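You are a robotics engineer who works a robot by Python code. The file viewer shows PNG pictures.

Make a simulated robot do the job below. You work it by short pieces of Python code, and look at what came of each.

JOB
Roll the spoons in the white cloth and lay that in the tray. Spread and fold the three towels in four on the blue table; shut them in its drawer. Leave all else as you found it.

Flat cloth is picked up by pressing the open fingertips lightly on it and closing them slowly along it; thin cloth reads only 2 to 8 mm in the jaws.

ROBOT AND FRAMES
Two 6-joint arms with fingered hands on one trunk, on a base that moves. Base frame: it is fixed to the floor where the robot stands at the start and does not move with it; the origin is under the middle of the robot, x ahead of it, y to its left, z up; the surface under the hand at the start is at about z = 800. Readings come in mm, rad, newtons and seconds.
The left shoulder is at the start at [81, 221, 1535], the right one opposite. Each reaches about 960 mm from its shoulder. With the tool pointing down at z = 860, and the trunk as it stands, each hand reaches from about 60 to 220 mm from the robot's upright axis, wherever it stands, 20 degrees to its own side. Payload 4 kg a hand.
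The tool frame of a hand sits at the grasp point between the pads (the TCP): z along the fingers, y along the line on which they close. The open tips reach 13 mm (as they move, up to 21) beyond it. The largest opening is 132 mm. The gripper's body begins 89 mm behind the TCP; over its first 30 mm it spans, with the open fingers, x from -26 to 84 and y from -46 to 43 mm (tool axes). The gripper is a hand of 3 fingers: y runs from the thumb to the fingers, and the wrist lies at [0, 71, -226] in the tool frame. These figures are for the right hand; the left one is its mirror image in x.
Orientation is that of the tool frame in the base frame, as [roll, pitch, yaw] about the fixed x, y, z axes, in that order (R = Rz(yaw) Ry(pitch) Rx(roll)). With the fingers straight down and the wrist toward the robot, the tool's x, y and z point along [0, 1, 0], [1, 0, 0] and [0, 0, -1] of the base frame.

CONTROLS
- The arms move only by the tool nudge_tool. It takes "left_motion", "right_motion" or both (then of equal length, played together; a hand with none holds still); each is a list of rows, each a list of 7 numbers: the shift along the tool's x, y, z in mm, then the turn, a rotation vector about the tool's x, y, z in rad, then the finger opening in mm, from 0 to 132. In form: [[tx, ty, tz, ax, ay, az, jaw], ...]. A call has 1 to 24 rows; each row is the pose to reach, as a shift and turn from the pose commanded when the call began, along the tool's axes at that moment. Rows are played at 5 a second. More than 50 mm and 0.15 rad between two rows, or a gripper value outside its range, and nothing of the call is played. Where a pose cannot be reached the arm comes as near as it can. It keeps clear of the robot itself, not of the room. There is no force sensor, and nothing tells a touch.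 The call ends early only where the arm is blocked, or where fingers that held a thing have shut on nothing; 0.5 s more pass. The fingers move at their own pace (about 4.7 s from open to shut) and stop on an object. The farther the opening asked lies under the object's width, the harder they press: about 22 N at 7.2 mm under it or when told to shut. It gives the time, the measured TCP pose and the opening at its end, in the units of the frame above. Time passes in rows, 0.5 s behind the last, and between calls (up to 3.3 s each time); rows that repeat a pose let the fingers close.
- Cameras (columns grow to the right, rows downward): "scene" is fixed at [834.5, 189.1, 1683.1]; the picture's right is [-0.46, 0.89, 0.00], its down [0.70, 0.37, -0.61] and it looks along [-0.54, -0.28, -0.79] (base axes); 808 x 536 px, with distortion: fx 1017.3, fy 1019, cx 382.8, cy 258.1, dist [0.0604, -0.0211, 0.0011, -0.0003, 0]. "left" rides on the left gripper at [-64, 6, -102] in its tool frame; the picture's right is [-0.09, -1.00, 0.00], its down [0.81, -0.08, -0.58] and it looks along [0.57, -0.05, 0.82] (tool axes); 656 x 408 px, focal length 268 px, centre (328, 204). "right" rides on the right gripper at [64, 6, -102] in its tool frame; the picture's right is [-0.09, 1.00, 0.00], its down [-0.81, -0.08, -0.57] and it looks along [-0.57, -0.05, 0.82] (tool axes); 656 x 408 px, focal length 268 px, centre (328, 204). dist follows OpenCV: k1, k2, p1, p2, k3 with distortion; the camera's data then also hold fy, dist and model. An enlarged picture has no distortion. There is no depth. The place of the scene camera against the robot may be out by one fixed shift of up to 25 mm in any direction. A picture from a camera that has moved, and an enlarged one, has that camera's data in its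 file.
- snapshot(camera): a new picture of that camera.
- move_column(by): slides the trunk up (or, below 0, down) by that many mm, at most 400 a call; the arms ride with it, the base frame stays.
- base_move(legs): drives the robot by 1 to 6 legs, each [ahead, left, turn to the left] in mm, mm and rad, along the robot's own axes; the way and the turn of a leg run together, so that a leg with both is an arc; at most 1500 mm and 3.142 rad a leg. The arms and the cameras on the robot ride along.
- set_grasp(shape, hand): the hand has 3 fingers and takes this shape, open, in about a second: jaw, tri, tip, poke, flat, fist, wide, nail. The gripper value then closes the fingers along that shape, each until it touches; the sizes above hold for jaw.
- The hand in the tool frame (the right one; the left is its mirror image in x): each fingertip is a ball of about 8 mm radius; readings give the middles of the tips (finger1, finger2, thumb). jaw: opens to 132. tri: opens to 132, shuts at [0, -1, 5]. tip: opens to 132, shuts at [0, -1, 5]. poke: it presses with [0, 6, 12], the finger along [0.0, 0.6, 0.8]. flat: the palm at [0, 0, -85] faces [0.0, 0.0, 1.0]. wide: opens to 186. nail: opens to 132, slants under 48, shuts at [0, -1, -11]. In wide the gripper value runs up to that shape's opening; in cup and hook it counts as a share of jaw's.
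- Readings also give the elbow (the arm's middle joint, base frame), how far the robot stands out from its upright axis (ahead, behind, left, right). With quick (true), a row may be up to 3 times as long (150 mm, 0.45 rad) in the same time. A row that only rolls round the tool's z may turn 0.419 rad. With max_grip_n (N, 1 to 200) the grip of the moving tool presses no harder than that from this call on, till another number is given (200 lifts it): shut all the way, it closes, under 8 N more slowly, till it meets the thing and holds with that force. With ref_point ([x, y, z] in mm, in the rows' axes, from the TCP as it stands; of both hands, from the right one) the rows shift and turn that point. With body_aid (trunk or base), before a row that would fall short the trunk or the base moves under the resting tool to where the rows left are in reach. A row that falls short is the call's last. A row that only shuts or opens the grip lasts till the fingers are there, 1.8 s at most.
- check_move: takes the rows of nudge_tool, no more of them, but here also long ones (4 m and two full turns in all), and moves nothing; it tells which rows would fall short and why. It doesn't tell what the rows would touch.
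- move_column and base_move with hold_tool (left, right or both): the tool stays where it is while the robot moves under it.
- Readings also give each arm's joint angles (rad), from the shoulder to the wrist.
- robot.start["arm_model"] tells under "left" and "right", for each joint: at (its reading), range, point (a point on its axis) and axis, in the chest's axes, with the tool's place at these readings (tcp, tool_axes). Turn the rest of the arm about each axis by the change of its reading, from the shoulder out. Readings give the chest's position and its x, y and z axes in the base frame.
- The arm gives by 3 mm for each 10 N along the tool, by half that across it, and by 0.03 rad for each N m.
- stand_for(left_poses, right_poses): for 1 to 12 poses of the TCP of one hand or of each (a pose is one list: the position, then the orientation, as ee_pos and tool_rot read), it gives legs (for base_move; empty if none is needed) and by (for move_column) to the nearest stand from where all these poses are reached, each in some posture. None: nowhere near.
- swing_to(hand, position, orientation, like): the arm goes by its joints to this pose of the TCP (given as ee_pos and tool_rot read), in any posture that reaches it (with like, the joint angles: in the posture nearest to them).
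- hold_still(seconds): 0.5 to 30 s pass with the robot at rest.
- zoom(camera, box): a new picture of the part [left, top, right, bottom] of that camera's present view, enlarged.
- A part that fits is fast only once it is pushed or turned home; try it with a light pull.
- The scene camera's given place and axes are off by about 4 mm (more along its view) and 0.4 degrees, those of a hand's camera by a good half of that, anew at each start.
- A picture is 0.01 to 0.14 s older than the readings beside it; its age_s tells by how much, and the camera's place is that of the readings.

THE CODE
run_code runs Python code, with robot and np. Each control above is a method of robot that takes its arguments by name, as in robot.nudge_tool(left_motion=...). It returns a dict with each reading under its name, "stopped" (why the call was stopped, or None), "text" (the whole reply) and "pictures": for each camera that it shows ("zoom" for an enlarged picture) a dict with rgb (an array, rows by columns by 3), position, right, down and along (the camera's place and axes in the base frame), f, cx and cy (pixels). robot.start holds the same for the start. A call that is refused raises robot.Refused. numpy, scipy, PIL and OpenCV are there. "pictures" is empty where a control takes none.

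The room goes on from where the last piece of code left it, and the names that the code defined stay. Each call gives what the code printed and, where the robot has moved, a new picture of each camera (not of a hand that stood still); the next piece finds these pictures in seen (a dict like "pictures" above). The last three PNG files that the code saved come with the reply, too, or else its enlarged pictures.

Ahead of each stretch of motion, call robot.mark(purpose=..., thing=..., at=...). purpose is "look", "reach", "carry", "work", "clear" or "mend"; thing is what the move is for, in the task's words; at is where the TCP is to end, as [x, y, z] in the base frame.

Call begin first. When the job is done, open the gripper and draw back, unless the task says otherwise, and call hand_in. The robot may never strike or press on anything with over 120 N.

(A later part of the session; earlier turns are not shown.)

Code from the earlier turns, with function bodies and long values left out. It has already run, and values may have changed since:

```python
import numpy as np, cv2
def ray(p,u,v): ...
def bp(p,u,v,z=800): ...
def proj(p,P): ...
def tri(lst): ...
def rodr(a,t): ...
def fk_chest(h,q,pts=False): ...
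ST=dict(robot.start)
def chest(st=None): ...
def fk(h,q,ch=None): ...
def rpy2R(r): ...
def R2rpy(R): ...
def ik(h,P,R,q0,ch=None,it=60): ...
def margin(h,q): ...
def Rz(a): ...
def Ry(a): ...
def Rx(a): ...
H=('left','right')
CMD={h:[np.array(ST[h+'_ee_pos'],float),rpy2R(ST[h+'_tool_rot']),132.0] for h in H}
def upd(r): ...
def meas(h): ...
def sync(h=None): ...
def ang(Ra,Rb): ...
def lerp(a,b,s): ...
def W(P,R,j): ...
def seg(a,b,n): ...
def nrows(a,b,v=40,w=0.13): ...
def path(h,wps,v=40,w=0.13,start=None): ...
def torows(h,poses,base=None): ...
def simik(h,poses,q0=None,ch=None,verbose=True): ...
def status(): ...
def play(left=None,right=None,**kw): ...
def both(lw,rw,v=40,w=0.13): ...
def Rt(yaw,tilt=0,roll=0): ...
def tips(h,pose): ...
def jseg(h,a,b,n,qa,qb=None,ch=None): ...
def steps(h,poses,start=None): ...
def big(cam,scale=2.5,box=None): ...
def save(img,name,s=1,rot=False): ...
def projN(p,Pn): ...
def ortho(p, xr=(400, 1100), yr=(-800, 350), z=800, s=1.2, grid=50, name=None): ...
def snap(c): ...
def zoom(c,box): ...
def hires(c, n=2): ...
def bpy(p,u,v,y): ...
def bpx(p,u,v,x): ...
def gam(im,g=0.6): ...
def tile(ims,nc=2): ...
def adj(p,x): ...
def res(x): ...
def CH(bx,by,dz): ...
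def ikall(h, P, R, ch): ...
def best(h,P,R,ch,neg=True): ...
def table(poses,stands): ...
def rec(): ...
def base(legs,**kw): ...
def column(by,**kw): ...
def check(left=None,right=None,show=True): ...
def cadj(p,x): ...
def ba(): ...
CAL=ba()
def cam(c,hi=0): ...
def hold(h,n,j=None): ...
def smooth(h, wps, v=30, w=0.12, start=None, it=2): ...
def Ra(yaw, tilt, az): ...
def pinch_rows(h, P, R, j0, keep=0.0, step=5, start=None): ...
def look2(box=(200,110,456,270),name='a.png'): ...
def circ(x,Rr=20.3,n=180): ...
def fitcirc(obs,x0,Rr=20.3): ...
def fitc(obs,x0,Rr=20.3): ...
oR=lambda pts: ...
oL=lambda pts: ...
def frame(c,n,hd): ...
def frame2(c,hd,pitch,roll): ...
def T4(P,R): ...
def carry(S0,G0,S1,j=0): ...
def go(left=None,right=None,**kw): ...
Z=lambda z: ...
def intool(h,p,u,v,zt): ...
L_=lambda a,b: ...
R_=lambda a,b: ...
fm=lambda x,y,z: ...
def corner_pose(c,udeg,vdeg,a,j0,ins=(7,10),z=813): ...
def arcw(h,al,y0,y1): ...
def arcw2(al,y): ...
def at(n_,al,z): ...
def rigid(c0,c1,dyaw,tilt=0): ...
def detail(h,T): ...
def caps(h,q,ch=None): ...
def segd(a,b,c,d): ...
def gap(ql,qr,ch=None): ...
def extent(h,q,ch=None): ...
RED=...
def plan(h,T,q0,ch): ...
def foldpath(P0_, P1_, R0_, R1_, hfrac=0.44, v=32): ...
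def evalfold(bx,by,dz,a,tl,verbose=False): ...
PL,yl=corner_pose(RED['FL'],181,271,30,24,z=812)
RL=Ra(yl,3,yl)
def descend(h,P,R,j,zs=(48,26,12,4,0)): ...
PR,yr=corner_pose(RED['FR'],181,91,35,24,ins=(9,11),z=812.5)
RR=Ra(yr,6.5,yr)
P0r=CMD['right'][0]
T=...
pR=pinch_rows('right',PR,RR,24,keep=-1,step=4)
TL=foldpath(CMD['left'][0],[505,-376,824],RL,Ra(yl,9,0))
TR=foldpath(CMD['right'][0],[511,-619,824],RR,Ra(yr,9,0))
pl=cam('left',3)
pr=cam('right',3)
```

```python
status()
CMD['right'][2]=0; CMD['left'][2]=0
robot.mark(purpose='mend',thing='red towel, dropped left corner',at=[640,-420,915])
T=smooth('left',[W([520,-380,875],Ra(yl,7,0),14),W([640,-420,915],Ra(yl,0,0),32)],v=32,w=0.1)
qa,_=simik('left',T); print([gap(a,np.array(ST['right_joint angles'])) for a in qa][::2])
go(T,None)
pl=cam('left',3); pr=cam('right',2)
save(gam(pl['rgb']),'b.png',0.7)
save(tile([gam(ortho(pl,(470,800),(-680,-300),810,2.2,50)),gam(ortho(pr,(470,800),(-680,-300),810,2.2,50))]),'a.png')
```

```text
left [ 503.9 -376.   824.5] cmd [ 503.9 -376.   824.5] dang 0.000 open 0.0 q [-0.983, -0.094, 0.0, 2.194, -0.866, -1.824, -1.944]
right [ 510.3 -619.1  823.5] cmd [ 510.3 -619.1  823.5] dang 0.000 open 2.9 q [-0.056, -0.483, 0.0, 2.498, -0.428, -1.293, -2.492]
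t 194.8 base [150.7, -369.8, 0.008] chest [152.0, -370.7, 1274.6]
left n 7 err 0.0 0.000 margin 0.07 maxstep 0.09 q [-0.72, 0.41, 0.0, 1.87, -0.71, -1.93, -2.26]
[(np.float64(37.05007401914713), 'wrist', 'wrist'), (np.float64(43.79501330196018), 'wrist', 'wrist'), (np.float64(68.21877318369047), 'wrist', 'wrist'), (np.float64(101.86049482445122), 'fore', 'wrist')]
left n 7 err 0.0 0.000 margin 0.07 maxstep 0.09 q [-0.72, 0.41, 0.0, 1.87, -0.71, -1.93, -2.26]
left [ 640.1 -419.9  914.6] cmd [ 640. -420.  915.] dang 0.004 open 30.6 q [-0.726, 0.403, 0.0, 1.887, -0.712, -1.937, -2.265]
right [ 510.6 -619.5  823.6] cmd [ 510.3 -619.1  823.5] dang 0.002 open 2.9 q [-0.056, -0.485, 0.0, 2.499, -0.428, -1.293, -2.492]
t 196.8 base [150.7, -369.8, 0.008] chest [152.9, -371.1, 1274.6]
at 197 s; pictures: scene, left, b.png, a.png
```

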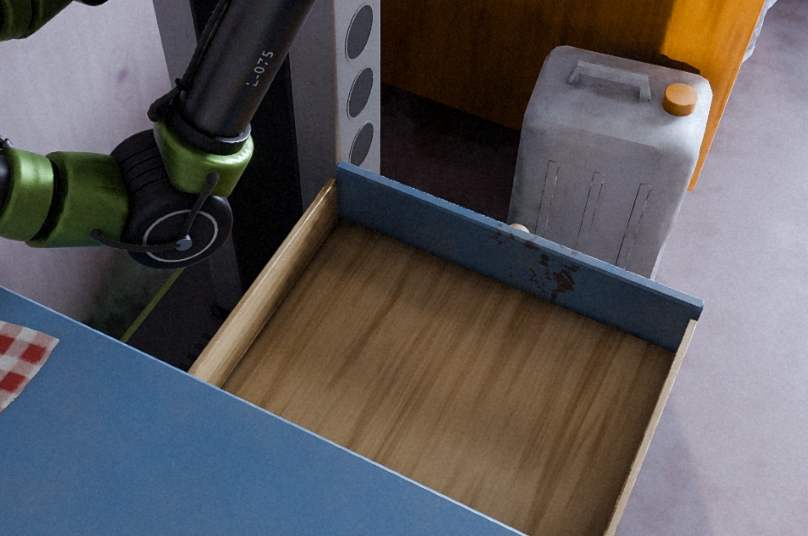

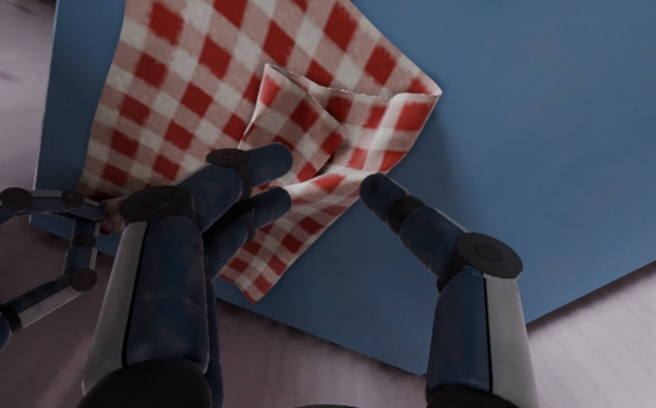

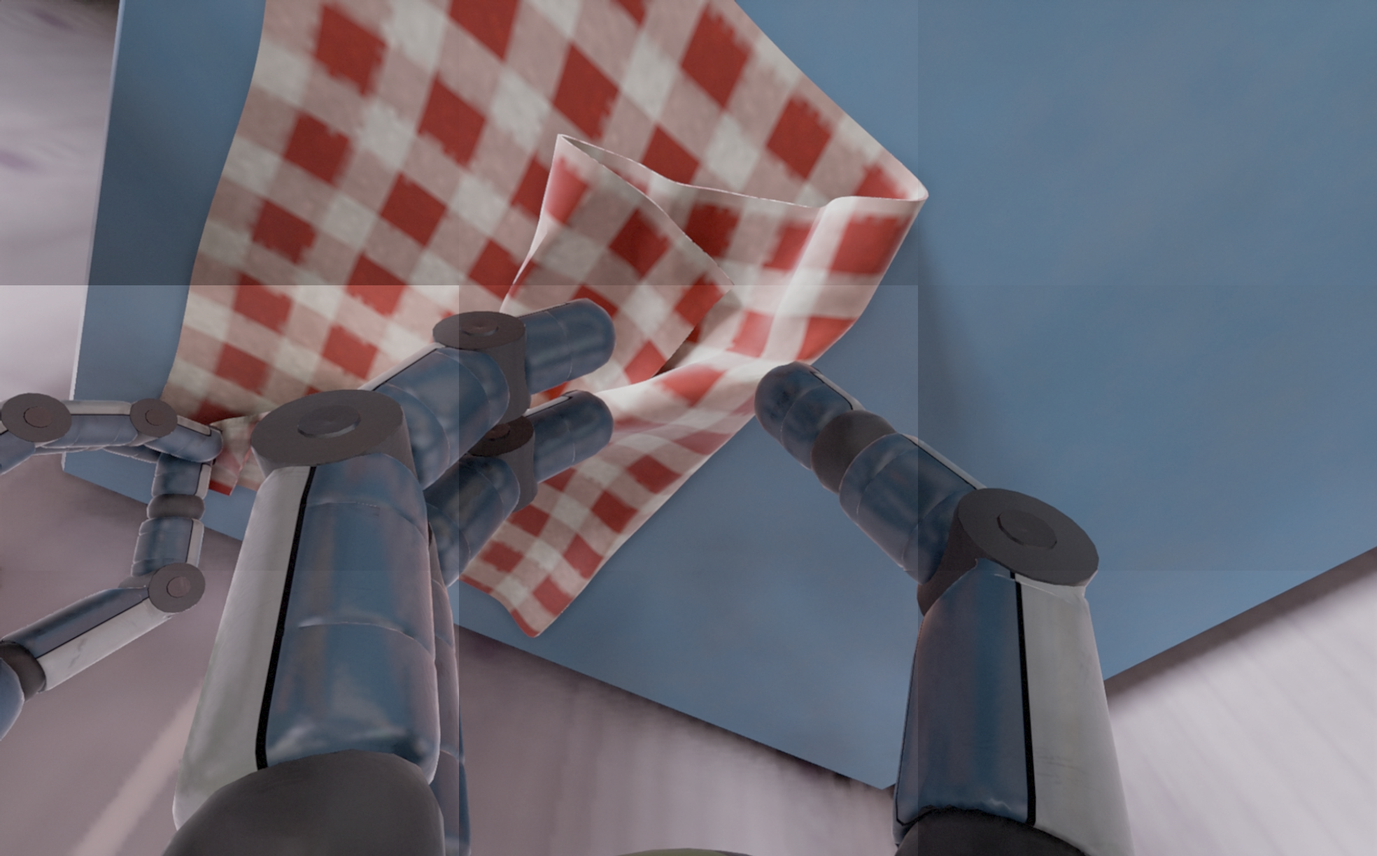

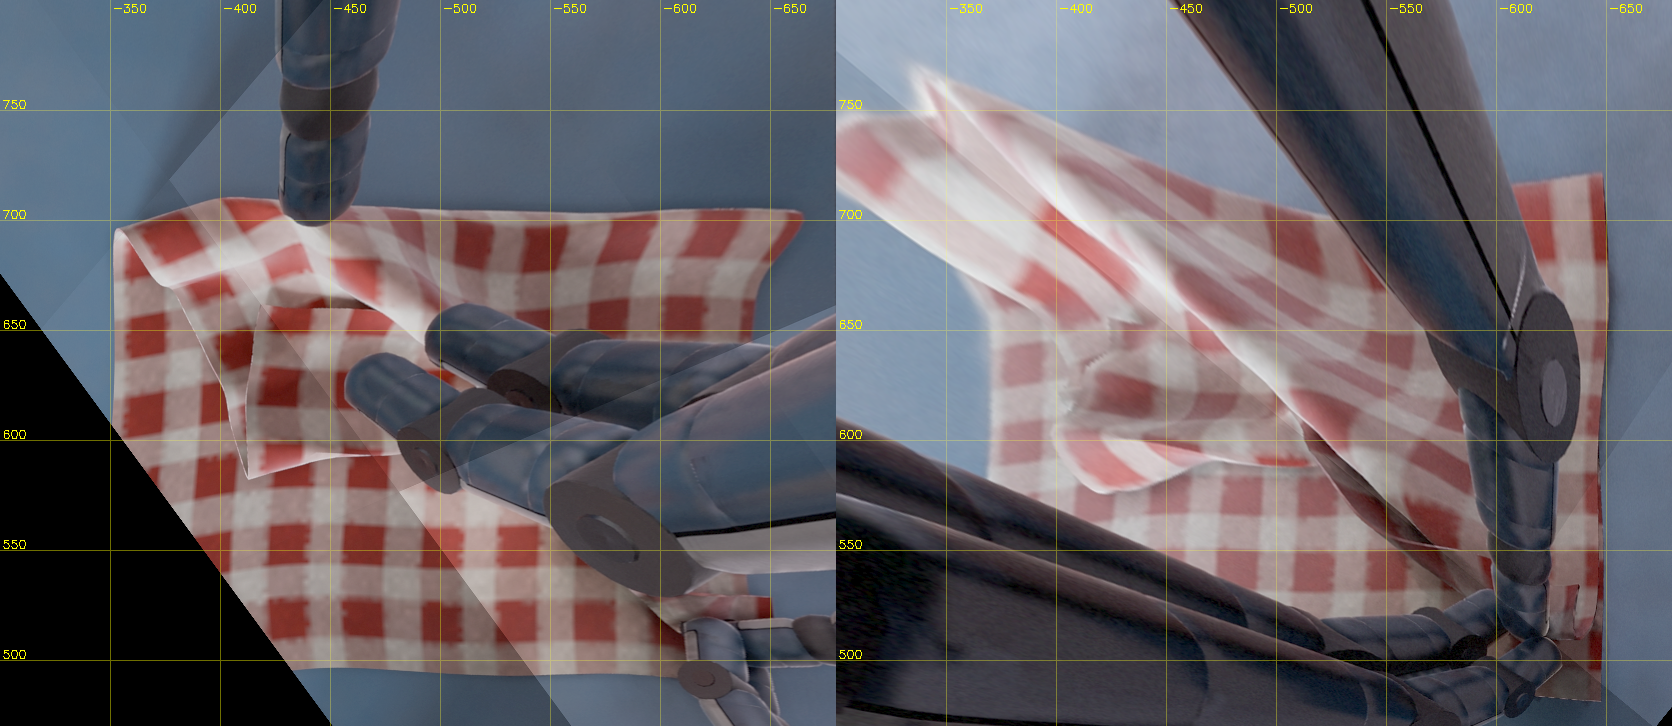

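```python
c=np.array([630,-425,812.])
u,v=proj(pr,c); print(u/2,v/2); u2,v2=proj(pl,c); print(u2/3,v2/3)
ur,vr=u/2,v/2; ul,vl=u2/3,v2/3
zr=cadj(zoom('right',[int(ur-70),int(vr-44),int(ur+70),int(vr+44)]),CAL['right']); zl=cadj(zoom('left',[int(ul-90),int(vl-56),int(ul+90),int(vl+56)]),CAL['left'])
save(tile([gam(zl['rgb']),gam(zr['rgb'])]),'a.png',1.3)
print(zr['position'],zl['position'])
```

```text
360.3395441202427 361.8066936228112
312.28451766824315 119.7332166665152
[ 455.08 -668.59  916.91] [ 601.96 -365.35 1018.86]
at 197 s; pictures: a.png
```

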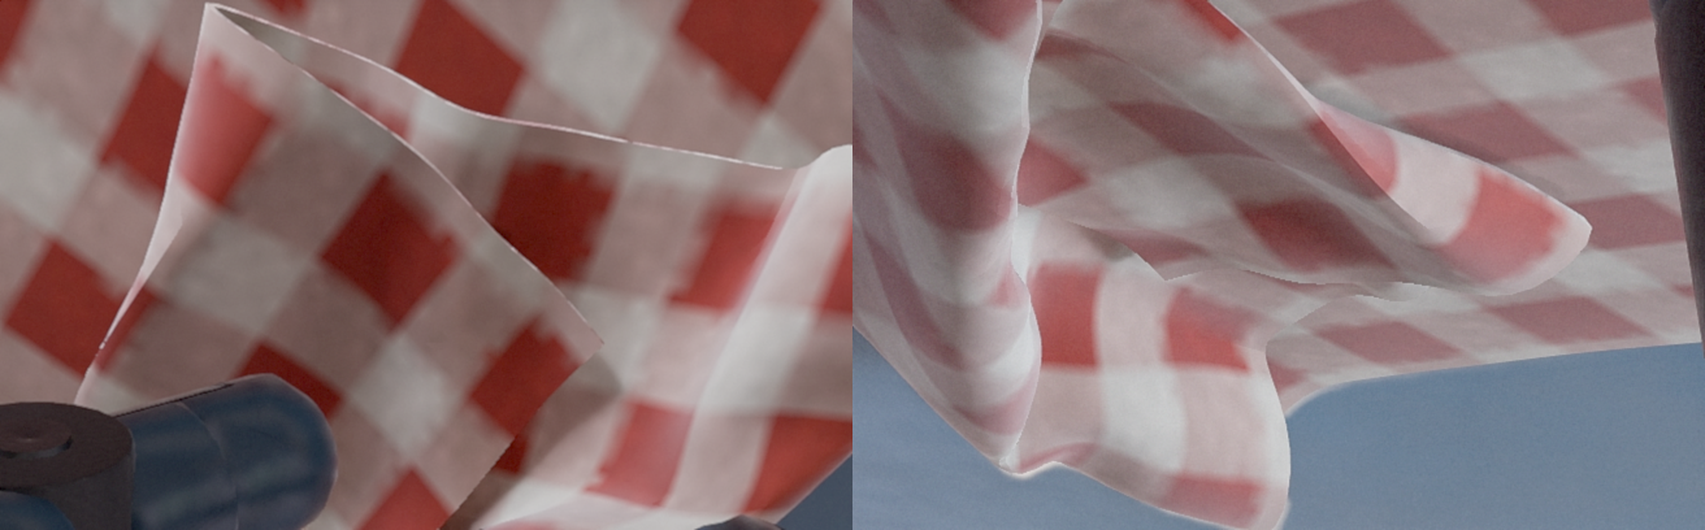

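```python
s=1.3
def t2(a,b): return tri([(zl,a[0]/s,a[1]/s),(zr,b[0]/s-656,b[1]/s)])
print('corner',t2((604,343),(1167,280)))
print('loop',t2((210,5),(1590,228)))
print('fold top',t2((820,150),(1265,350)))
```

```text
corner (array([ 661.38, -418.08,  807.99]), [np.float64(1.2776642655770398), np.float64(1.277664265577073)])
loop (array([ 581.17, -412.38,  807.79]), [np.float64(1.7181740017639022), np.float64(1.718174001764044)])
fold top (array([ 670.57, -373.92,  804.49]), [np.float64(0.7498865943713777), np.float64(0.7498865943714819)])
at 197 s; pictures: none, as the robot has not moved
```

```python
PL,yl2=corner_pose([661.4,-418,808],177,268,32,30,ins=(8,11),z=819); RL=Ra(yl2,5,yl2); print(PL,yl2)
robot.mark(purpose='mend',thing='red towel, dropped left corner',at=PL.tolist())
T=descend('left',PL,RL,30,zs=(70,44,24,11,4,0))+pinch_rows('left',PL,RL,30,keep=-1,step=4)
go(T,None,max_grip_n=20)
look2()
def tipsW():
    for h in H:
        P,R=meas(h); print(h,ST[h+'_opening'],ST[h+'_fingertips'],[ (P+R@np.array(t)).round(1).tolist() for t in ST[h+'_fingertips']])
tipsW()
```

```text
[ 632.53 -440.07  819.  ] -150.720922894639
left n 14 err 0.0 0.000 margin 0.12 maxstep 0.05 q [-0.75, 0.31, 0.0, 1.72, -0.59, -1.78, -2.09]
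left [ 620.8 -446.4  818.1] cmd [ 620.32 -446.91  819.  ] dang 0.002 open 4.4 q [-0.756, 0.309, 0.0, 1.731, -0.593, -1.789, -2.087]
right [ 510.8 -619.5  823.5] cmd [ 510.3 -619.1  823.5] dang 0.000 open 2.9 q [-0.056, -0.483, 0.0, 2.499, -0.428, -1.293, -2.492]
t 200.9 base [150.7, -369.8, 0.008] chest [152.9, -371.2, 1274.6]
left 4.4 [[-11.9, 4.8, 2.4], [12.1, 4.4, 3.0], [-0.4, -1.3, -1.8]] [[610.6, -438.5, 816.2], [622.7, -459.2, 815.5], [621.9, -445.3, 819.8]]
right 2.9 [[12.1, 6.5, 3.0], [-12.1, 3.3, 3.4], [0.4, -2.9, 0.2]] [[499.3, -625.9, 818.6], [515.3, -607.6, 820.8], [513.0, -621.5, 823.6]]
at 201 s; pictures: scene, left, a.png
```

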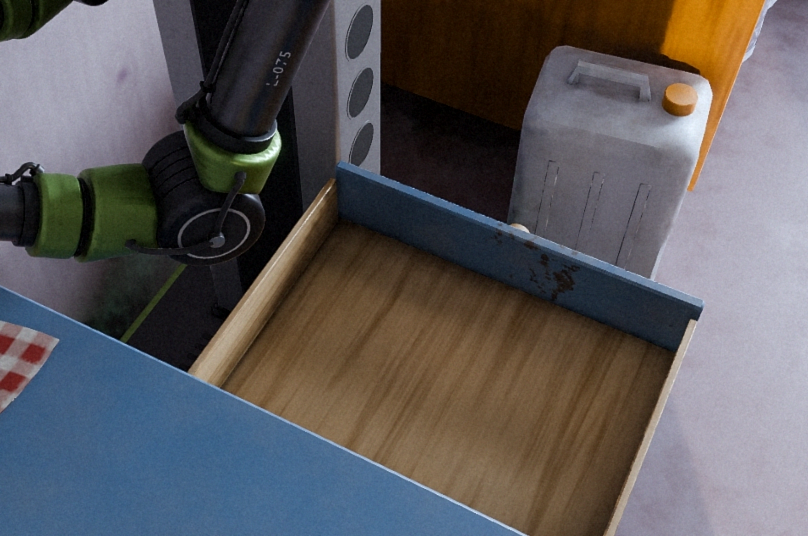

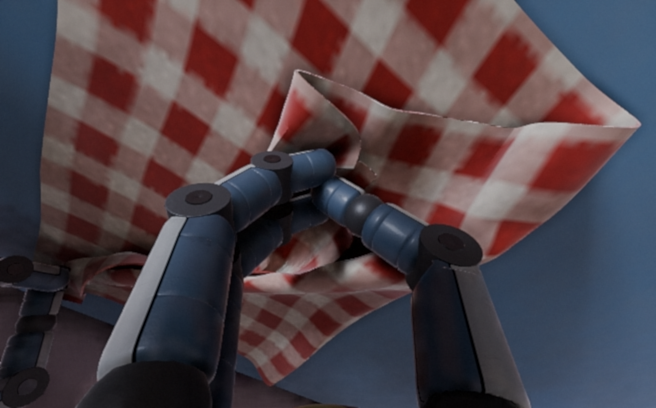

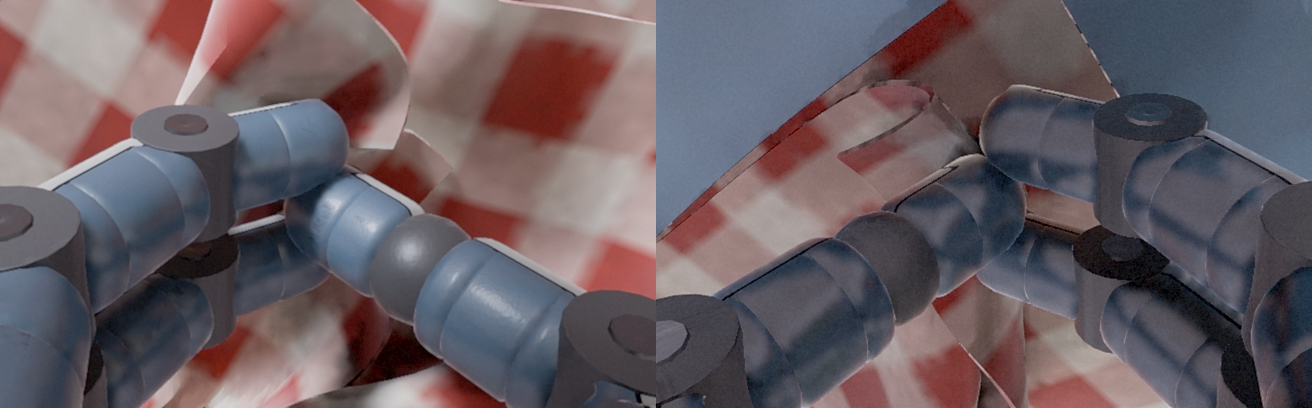

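```python
robot.mark(purpose='mend',thing='red towel, first fold',at=[508,-383,825])
T=smooth('left',[W([616,-444,838],RL,0),W([585,-420,882],Ra(yl2,2,0),0),W([545,-398,878],Ra(yl2,6,0),0),W([515,-385,842],Ra(yl2,9,0),0),W([508,-383,825],Ra(yl2,9,0),0)],v=18,w=0.1)
qa,_=simik('left',T); print([gap(a,np.array(ST['right_joint angles'])) for a in qa][::3])
go(T,None)
def view2(xr,yr,z=806,s=2.2,hi=2,g=50):
    global pl,pr
    pl=cam('left',hi); pr=cam('right',hi)
    save(tile([gam(ortho(pl,xr,yr,z,s,g)),gam(ortho(pr,xr,yr,z,s,g))]),'a.png')
view2((440,760),(-690,-310)); look2(name='b.png'); tipsW()
```

```text
left n 14 err 0.0 0.000 margin 0.10 maxstep 0.06 q [-0.98, -0.07, 0.0, 2.17, -0.85, -1.81, -1.97]
[(np.float64(70.36734876153233), 'wrist', 'wrist'), (np.float64(56.56968175266286), 'wrist', 'wrist'), (np.float64(40.5824449179151), 'wrist', 'wrist'), (np.float64(30.044685693646187), 'wrist', 'wrist'), (np.float64(32.27806266574319), 'wrist', 'wrist')]
left n 14 err 0.0 0.000 margin 0.10 maxstep 0.06 q [-0.98, -0.07, 0.0, 2.17, -0.85, -1.81, -1.97]
left [ 508.1 -382.1  824.8] cmd [ 508. -383.  825.] dang 0.003 open 2.7 q [-0.979, -0.077, 0.0, 2.18, -0.853, -1.81, -1.97]
right [ 510.5 -619.2  823.7] cmd [ 510.3 -619.1  823.5] dang 0.002 open 2.9 q [-0.056, -0.483, 0.0, 2.498, -0.428, -1.293, -2.492]
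t 204.1 base [150.7, -369.8, 0.008] chest [152.1, -370.7, 1274.7]
left 2.7 [[-12.0, 4.7, 3.2], [12.1, 4.4, 3.0], [-0.5, -0.6, 0.1]] [[498.8, -373.9, 820.1], [510.6, -394.8, 822.2], [508.4, -381.4, 824.7]]
right 2.9 [[12.1, 6.5, 3.0], [-12.1, 3.3, 3.4], [0.4, -2.9, 0.2]] [[499.0, -625.6, 818.8], [515.0, -607.3, 821.0], [512.7, -621.2, 823.8]]
at 204 s; pictures: scene, left, a.png, b.png
```

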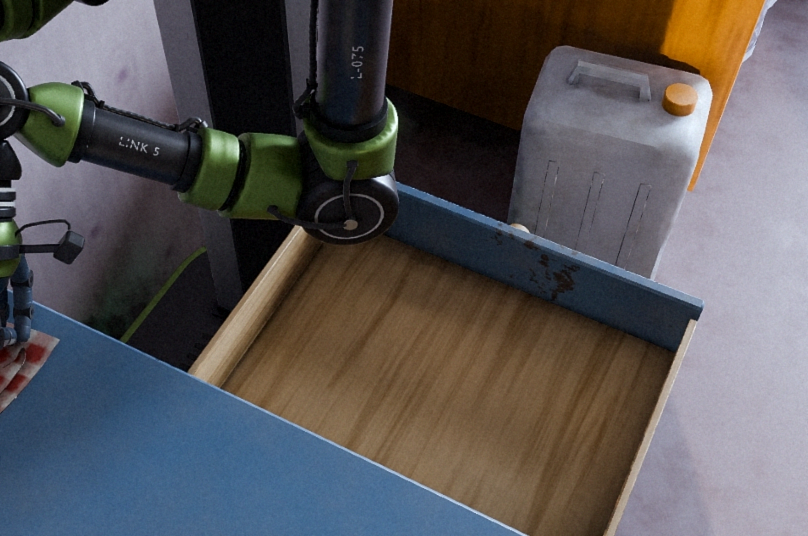

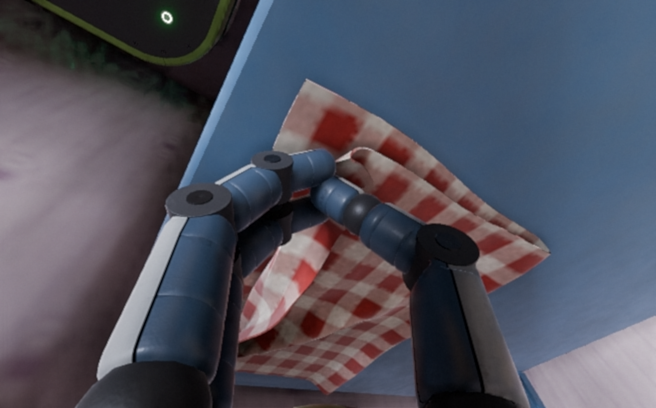

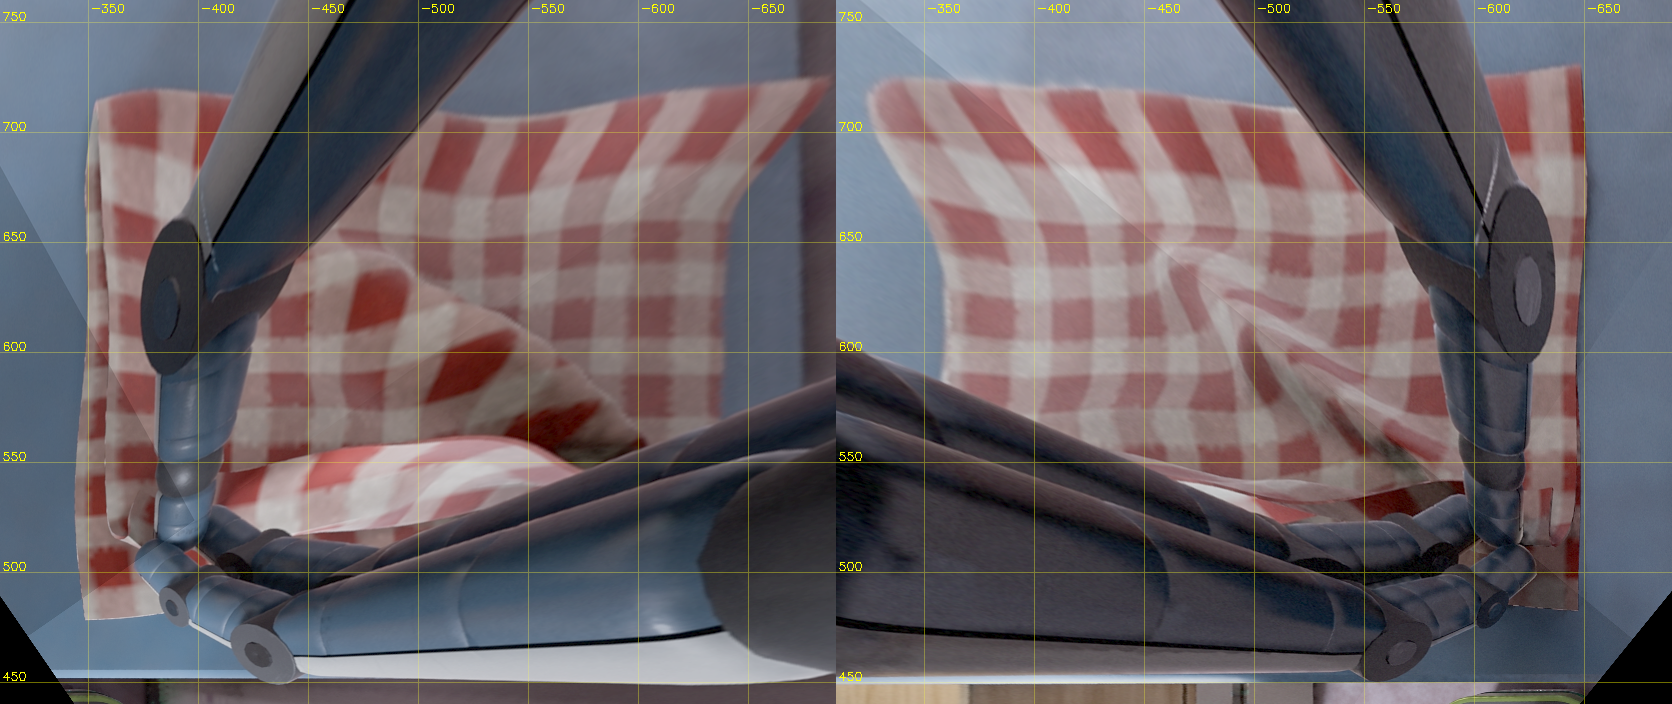

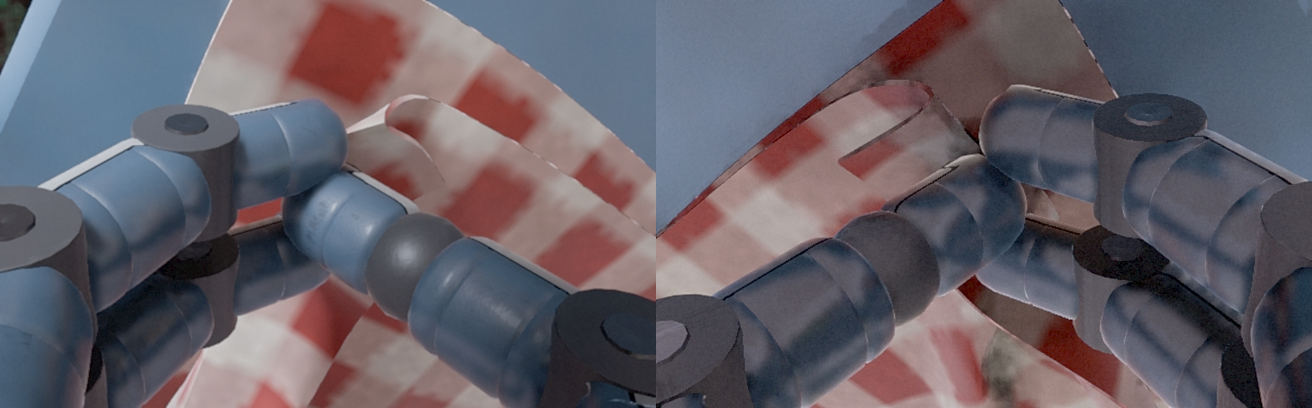

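```python
robot.mark(purpose='work',thing='red towel, first fold',at=[498,-371,821])
RL=Ra(yl2,2,0); RR=Ra(yr,2,0)
L=[W([504,-378,826],Ra(yl2,7,0),0),W([500,-373,824],Ra(yl2,4.5,0),0),W([498,-371,821],RL,0),W([498,-371,820],RL,12),W([498,-371,820],RL,24),W([498,-371,820],RL,24)]
Rr=[W([507,-619.5,825],Ra(yr,7,0),0),W([504,-620,824],Ra(yr,4.5,0),0),W([502,-620,821],RR,0),W([502,-620,820],RR,12),W([502,-620,820],RR,24),W([502,-620,820],RR,24)]
go(L,Rr)
view2((440,760),(-690,-310)); look2(name='b.png'); tipsW()
```

```text
left n 6 err 0.0 0.000 margin 0.14 maxstep 0.04 q [-0.91, -0.07, 0.0, 2.18, -0.75, -1.86, -2.04]
right n 6 err 0.0 0.000 margin 0.07 maxstep 0.05 q [-0.05, -0.41, 0.0, 2.47, -0.4, -1.45, -2.57]
left [ 498.3 -369.8  819.9] cmd [ 498. -371.  820.] dang 0.005 open 24.1 q [-0.92, -0.073, 0.0, 2.19, -0.761, -1.864, -2.039]
right [ 501.8 -620.1  820.1] cmd [ 502. -620.  820.] dang 0.002 open 23.2 q [-0.049, -0.417, 0.0, 2.478, -0.407, -1.445, -2.564]
t 206.3 base [150.7, -369.8, 0.008] chest [152.3, -370.7, 1274.7]
left 24.1 [[-12.1, 19.2, 5.0], [12.0, 19.5, 5.0], [-0.2, -21.4, 4.1]] [[475.9, -368.6, 814.0], [487.3, -389.8, 814.5], [517.0, -359.2, 816.5]]
right 23.2 [[12.0, 19.9, 4.8], [-11.9, 20.1, 4.4], [0.5, -20.8, 3.8]] [[478.8, -618.9, 814.5], [492.0, -599.0, 815.3], [518.9, -632.2, 816.9]]
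at 206 s; pictures: scene, right, left, a.png, b.png
```

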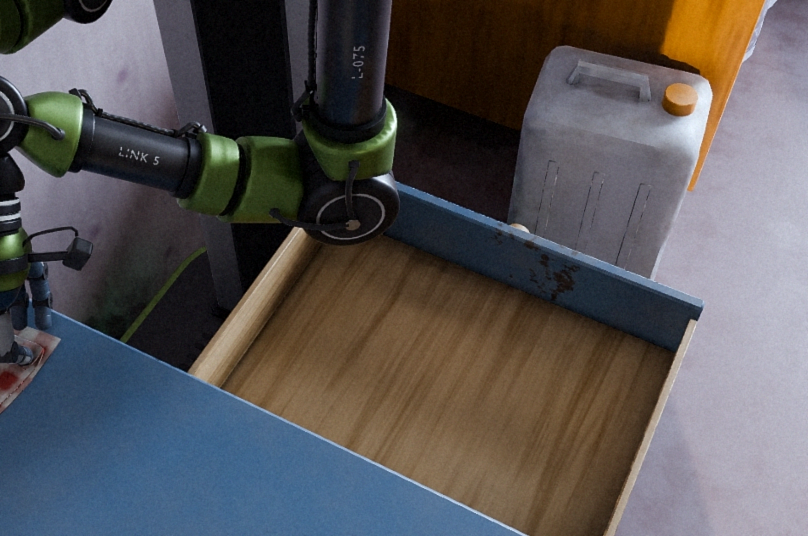

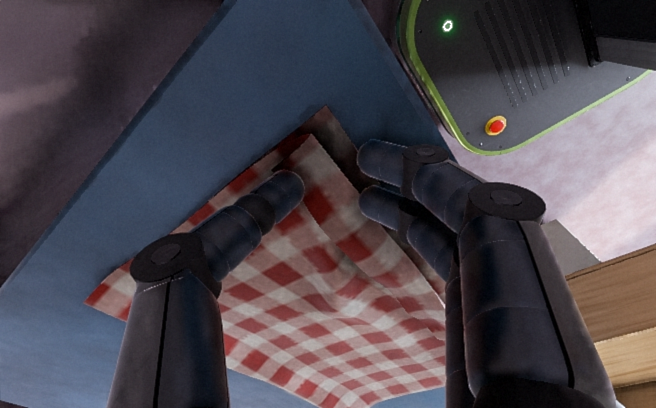

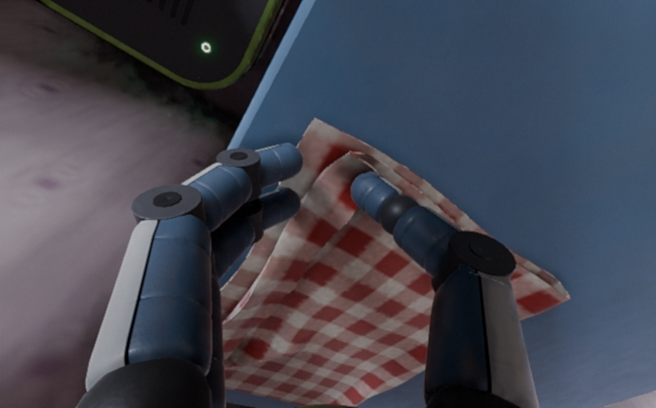

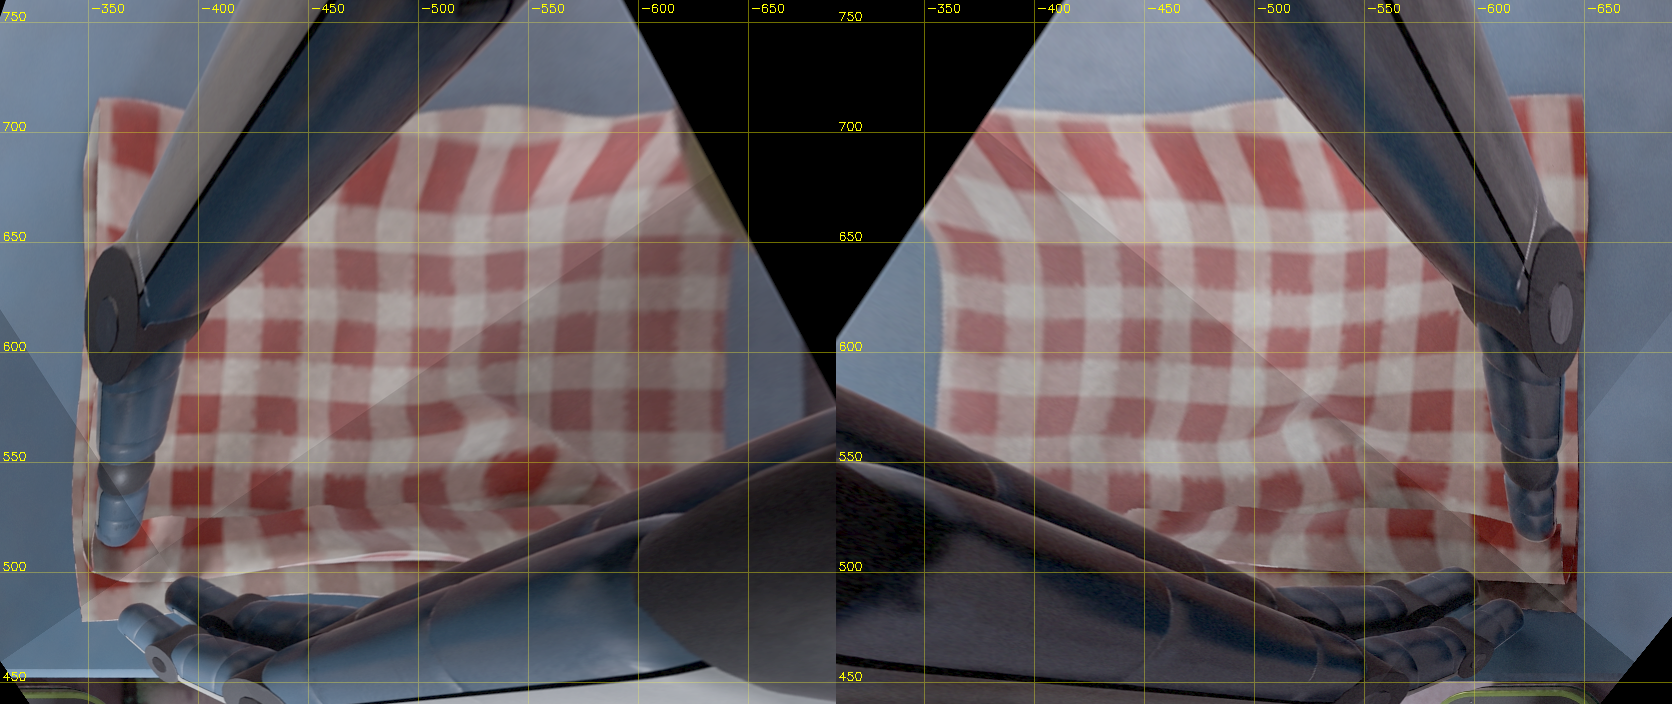

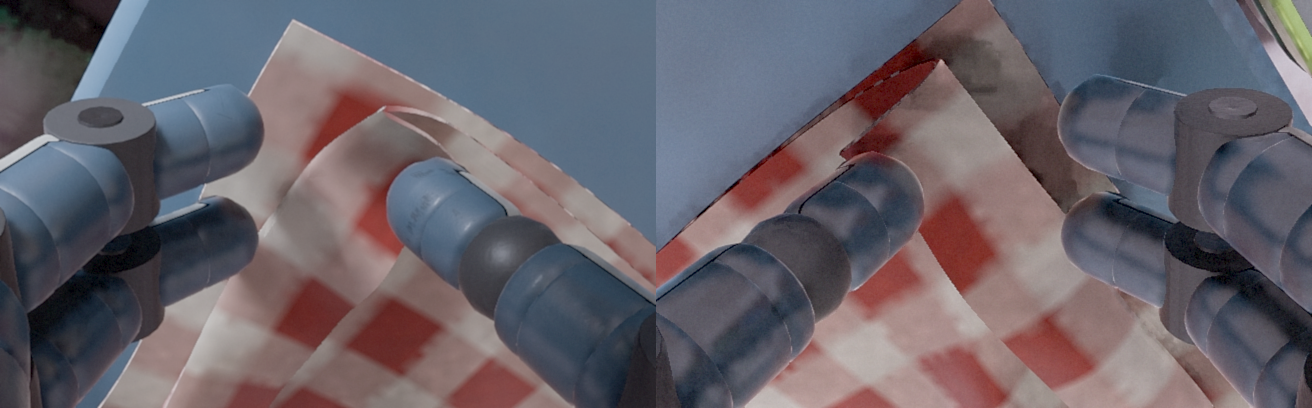

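```python
robot.mark(purpose='work',thing='red towel, smooth the hem',at=[478,-371,817])
RL=Ra(yl2,0,0); RR=Ra(yr,0,0)
L=[W([498,-371,818],RL,24)]+[W([498-d,-371+d*0.1,817.3],RL,24) for d in (2,8,14,20)]
Rr=[W([502,-620,818],RR,24)]+[W([502-d,-620,817.3],RR,24) for d in (1,4,8,11)]
go(L,Rr)
view2((440,760),(-690,-310)); look2(name='b.png'); tipsW()
```

```text
left n 5 err 0.0 0.000 margin 0.10 maxstep 0.04 q [-0.94, -0.09, 0.0, 2.2, -0.74, -1.9, -2.03]
right n 5 err 0.0 0.000 margin 0.09 maxstep 0.04 q [-0.05, -0.42, 0.0, 2.47, -0.4, -1.47, -2.58]
left [ 478.2 -368.1  816.6] cmd [ 478.  -369.   817.3] dang 0.003 open 24.1 q [-0.944, -0.096, 0.0, 2.211, -0.742, -1.904, -2.025]
right [ 491.9 -619.3  817.5] cmd [ 491.  -620.   817.3] dang 0.005 open 23.4 q [-0.049, -0.428, 0.0, 2.482, -0.401, -1.47, -2.573]
t 207.9 base [150.7, -369.8, 0.008] chest [152.2, -370.6, 1274.7]
left 24.1 [[-12.1, 19.2, 5.0], [12.0, 19.5, 5.0], [-0.2, -21.4, 4.1]] [[455.5, -366.9, 811.6], [467.0, -388.1, 811.6], [496.8, -357.5, 812.5]]
right 23.4 [[12.0, 19.9, 4.8], [-11.9, 20.1, 4.4], [0.5, -20.8, 3.8]] [[468.7, -618.1, 812.6], [481.9, -598.2, 813.1], [508.9, -631.3, 813.8]]
at 208 s; pictures: scene, right, left, a.png, b.png
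```

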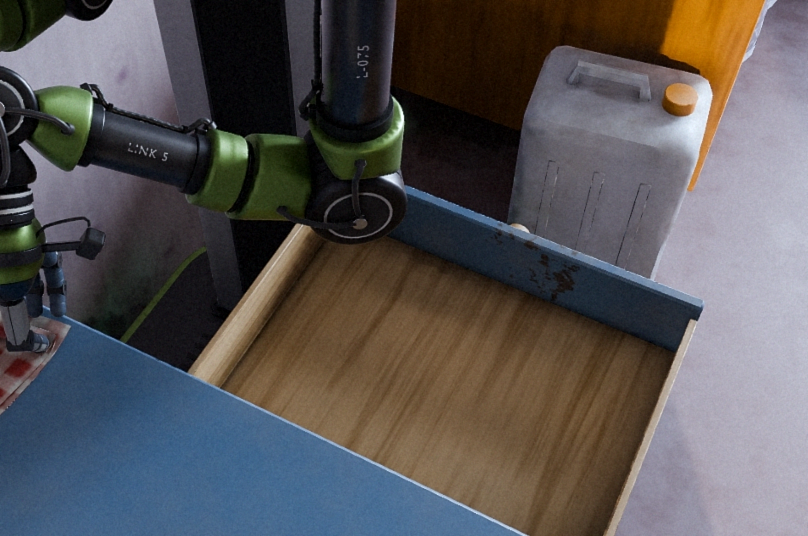

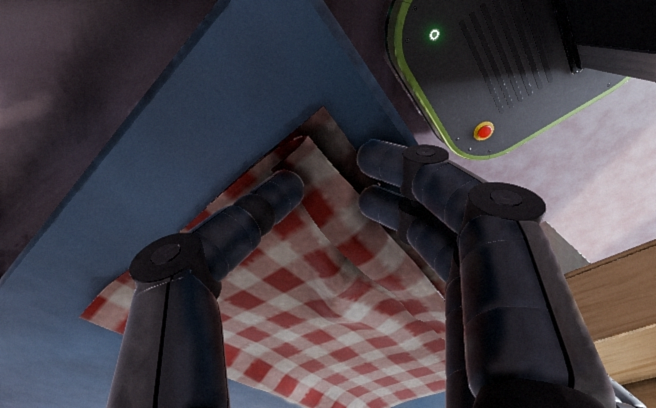

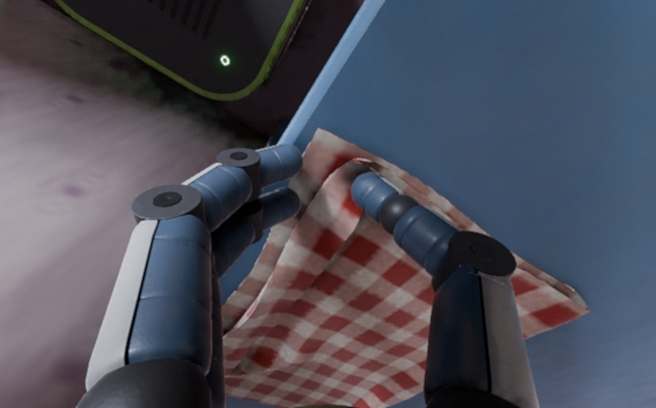

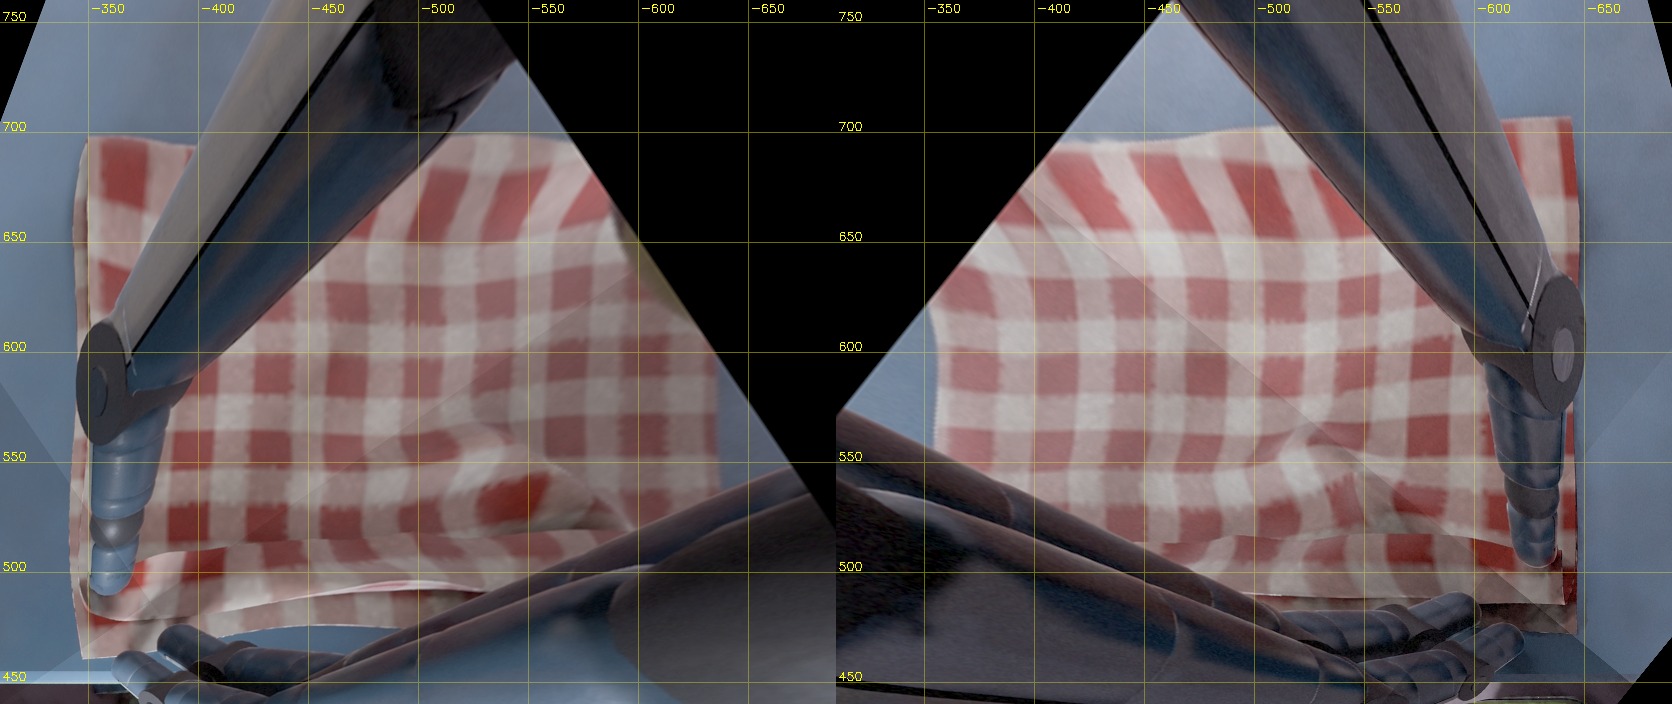

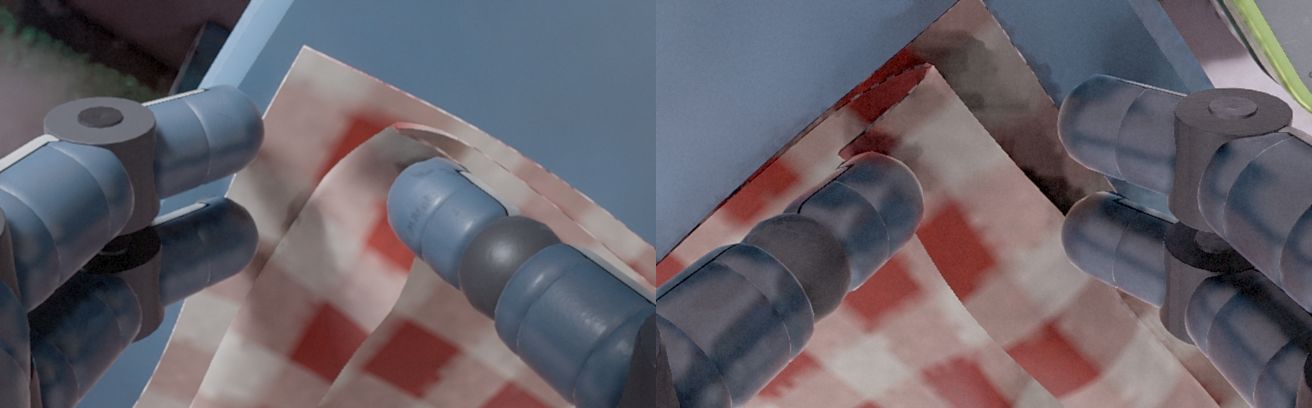

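```python
import itertools,time
def fold2eval(bx,by,dz,yn,yf,ynl,yfl,leanN,leanF,N0=(492,-617),F0=(672,-620),dy=245,verbose=False,n=6):
    ch=CH(bx,by,dz)
    Rn0=Ra(yn,5,yn); Rf0=Ra(yf,5,yf); Rn1=Ra(ynl,*leanN); Rf1=Ra(yfl,*leanF)
    A=[];B=[]
    for s in np.linspace(0,1,n):
        z=814+np.sin(np.pi*s)*105+8*s
        a=lerp(W([*F0,0],Rf0,0),W([F0[0]-6,F0[1]+dy,0],Rf1,0),s); a[0][2]=z; A.append(a)
        b=lerp(W([*N0,0],Rn0,0),W([N0[0]-10,N0[1]+dy,0],Rn1,0),s); b[0][2]=z; B.append(b)
    ql=ik('left',A[0][0],A[0][1],[-.8,.6,0,1.1,0,-1.3,-2.7],ch); qr=ik('right',B[0][0],B[0][1],[0,0,0,2,-.7,-1.7,-1.5],ch)
    if ql[1]>1 or qr[1]>1 or ql[2]>.01 or qr[2]>.01: return None
    qa,wa=plan('left',A,ql[0],ch); qb,wb=plan('right',B,qr[0],ch)
    if wa[0]>1 or wb[0]>1 or wa[1]>.01 or wb[1]>.01: return None
    g=[gap(a,b,ch) for a,b in zip(qa,qb)]
    if verbose: print(np.round(qa,2),np.round(qb,2),g)
    return min(x[0] for x in g),wa[2],wb[2],min(extent('right',q,ch)[0][1] for q in qb)
t0=time.time(); res=[]
for (bx,by),dz,yn,yf in itertools.product([(150,-370),(130,-330),(120,-290)],[-260,-190,-120,-60],[50,65,80],[145,160]):
    for dyn,leanN in [(0,(0,0)),(0,(20,0)),(25,(20,0))]:
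        r=fold2eval(bx,by,dz,yn,yf,yn+dyn,max(yf,165),leanN,(0,0))
        if r: res.append((r,bx,by,dz,yn,yf,dyn,leanN))
print(time.time()-t0,len(res))
for r in sorted(res,key=lambda r:-r[0][0])[:30]: print(np.round(r[0],2),r[1:])
```

```text
8.044503927230835 0
at 208 s; pictures: none, as the robot has not moved
```

```python
for (bx,by) in [(150,-370),(120,-290),(60,-290)]:
  for dz in (-300,-200,-100):
    ch=CH(bx,by,dz); s=''
    for yn in (45,60,75,90,105):
        ok=[]
        for P in ([492,-617,814],[487,-495,920],[482,-372,822]):
            o=ikall('right',P,Ra(yn,5 if P[2]==814 else 0,yn),ch); o=[q for q in o if q[5]<0]
            ok.append('%.2f'%margin('right',o[0]) if o else '-')
        s+=' y%d:'%yn+','.join(ok)
    s+=' | L'
    for yf in (145,165,185):
        ok=[]
        for P in ([672,-620,814],[670,-497,920],[666,-375,822]):
            o=ikall('left',P,Ra(yf,5 if P[2]==814 else 0,yf),ch); o=[q for q in o if q[5]<0 and q[6]<0]
            ok.append('%.2f'%margin('left',o[0]) if o else '-')
        s+=' y%d:'%yf+','.join(ok)
    print(bx,by,dz,s)
```

```text
150 -370 -300  y45:-,-,- y60:-,-,- y75:-,-,- y90:-,-,- y105:-,-,- | L y145:0.08,-,- y165:0.43,0.19,0.07 y185:0.50,0.22,0.38
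150 -370 -200  y45:-,-,- y60:-,-,- y75:-,-,- y90:0.10,-,- y105:0.26,-,- | L y145:0.12,-,- y165:0.53,0.26,0.11 y185:0.74,0.43,0.49
150 -370 -100  y45:-,-,- y60:0.06,-,- y75:0.20,-,- y90:0.34,-,- y105:0.50,-,- | L y145:0.21,-,- y165:0.37,0.34,0.17 y185:-,0.66,0.62
120 -290 -300  y45:-,-,- y60:-,-,- y75:-,-,- y90:-,-,- y105:0.11,-,- | L y145:0.17,-,- y165:0.54,0.29,0.17 y185:0.23,0.34,0.45
120 -290 -200  y45:-,-,- y60:-,-,- y75:0.10,-,- y90:0.25,-,- y105:0.39,-,- | L y145:-,0.00,- y165:-,0.36,0.24 y185:-,0.53,0.61
120 -290 -100  y45:0.06,-,- y60:0.19,-,- y75:0.34,-,- y90:0.49,-,- y105:0.65,0.14,0.12 | L y145:-,0.03,- y165:-,0.46,0.33 y185:-,0.75,0.76
60 -290 -300  y45:-,-,- y60:-,-,- y75:-,-,- y90:-,-,- y105:0.11,-,- | L y145:-,-,- y165:-,0.26,0.13 y185:-,0.46,0.47
60 -290 -200  y45:-,-,- y60:-,-,- y75:0.08,-,- y90:0.23,-,- y105:0.37,-,- | L y145:-,-,- y165:-,0.33,0.19 y185:-,0.65,0.59
60 -290 -100  y45:0.05,-,- y60:0.18,-,- y75:0.32,-,- y90:0.47,0.00,0.04 y105:0.62,0.16,0.18 | L y145:-,-,- y165:-,0.43,0.27 y185:-,0.72,0.75
at 208 s; pictures: none, as the robot has not moved
```

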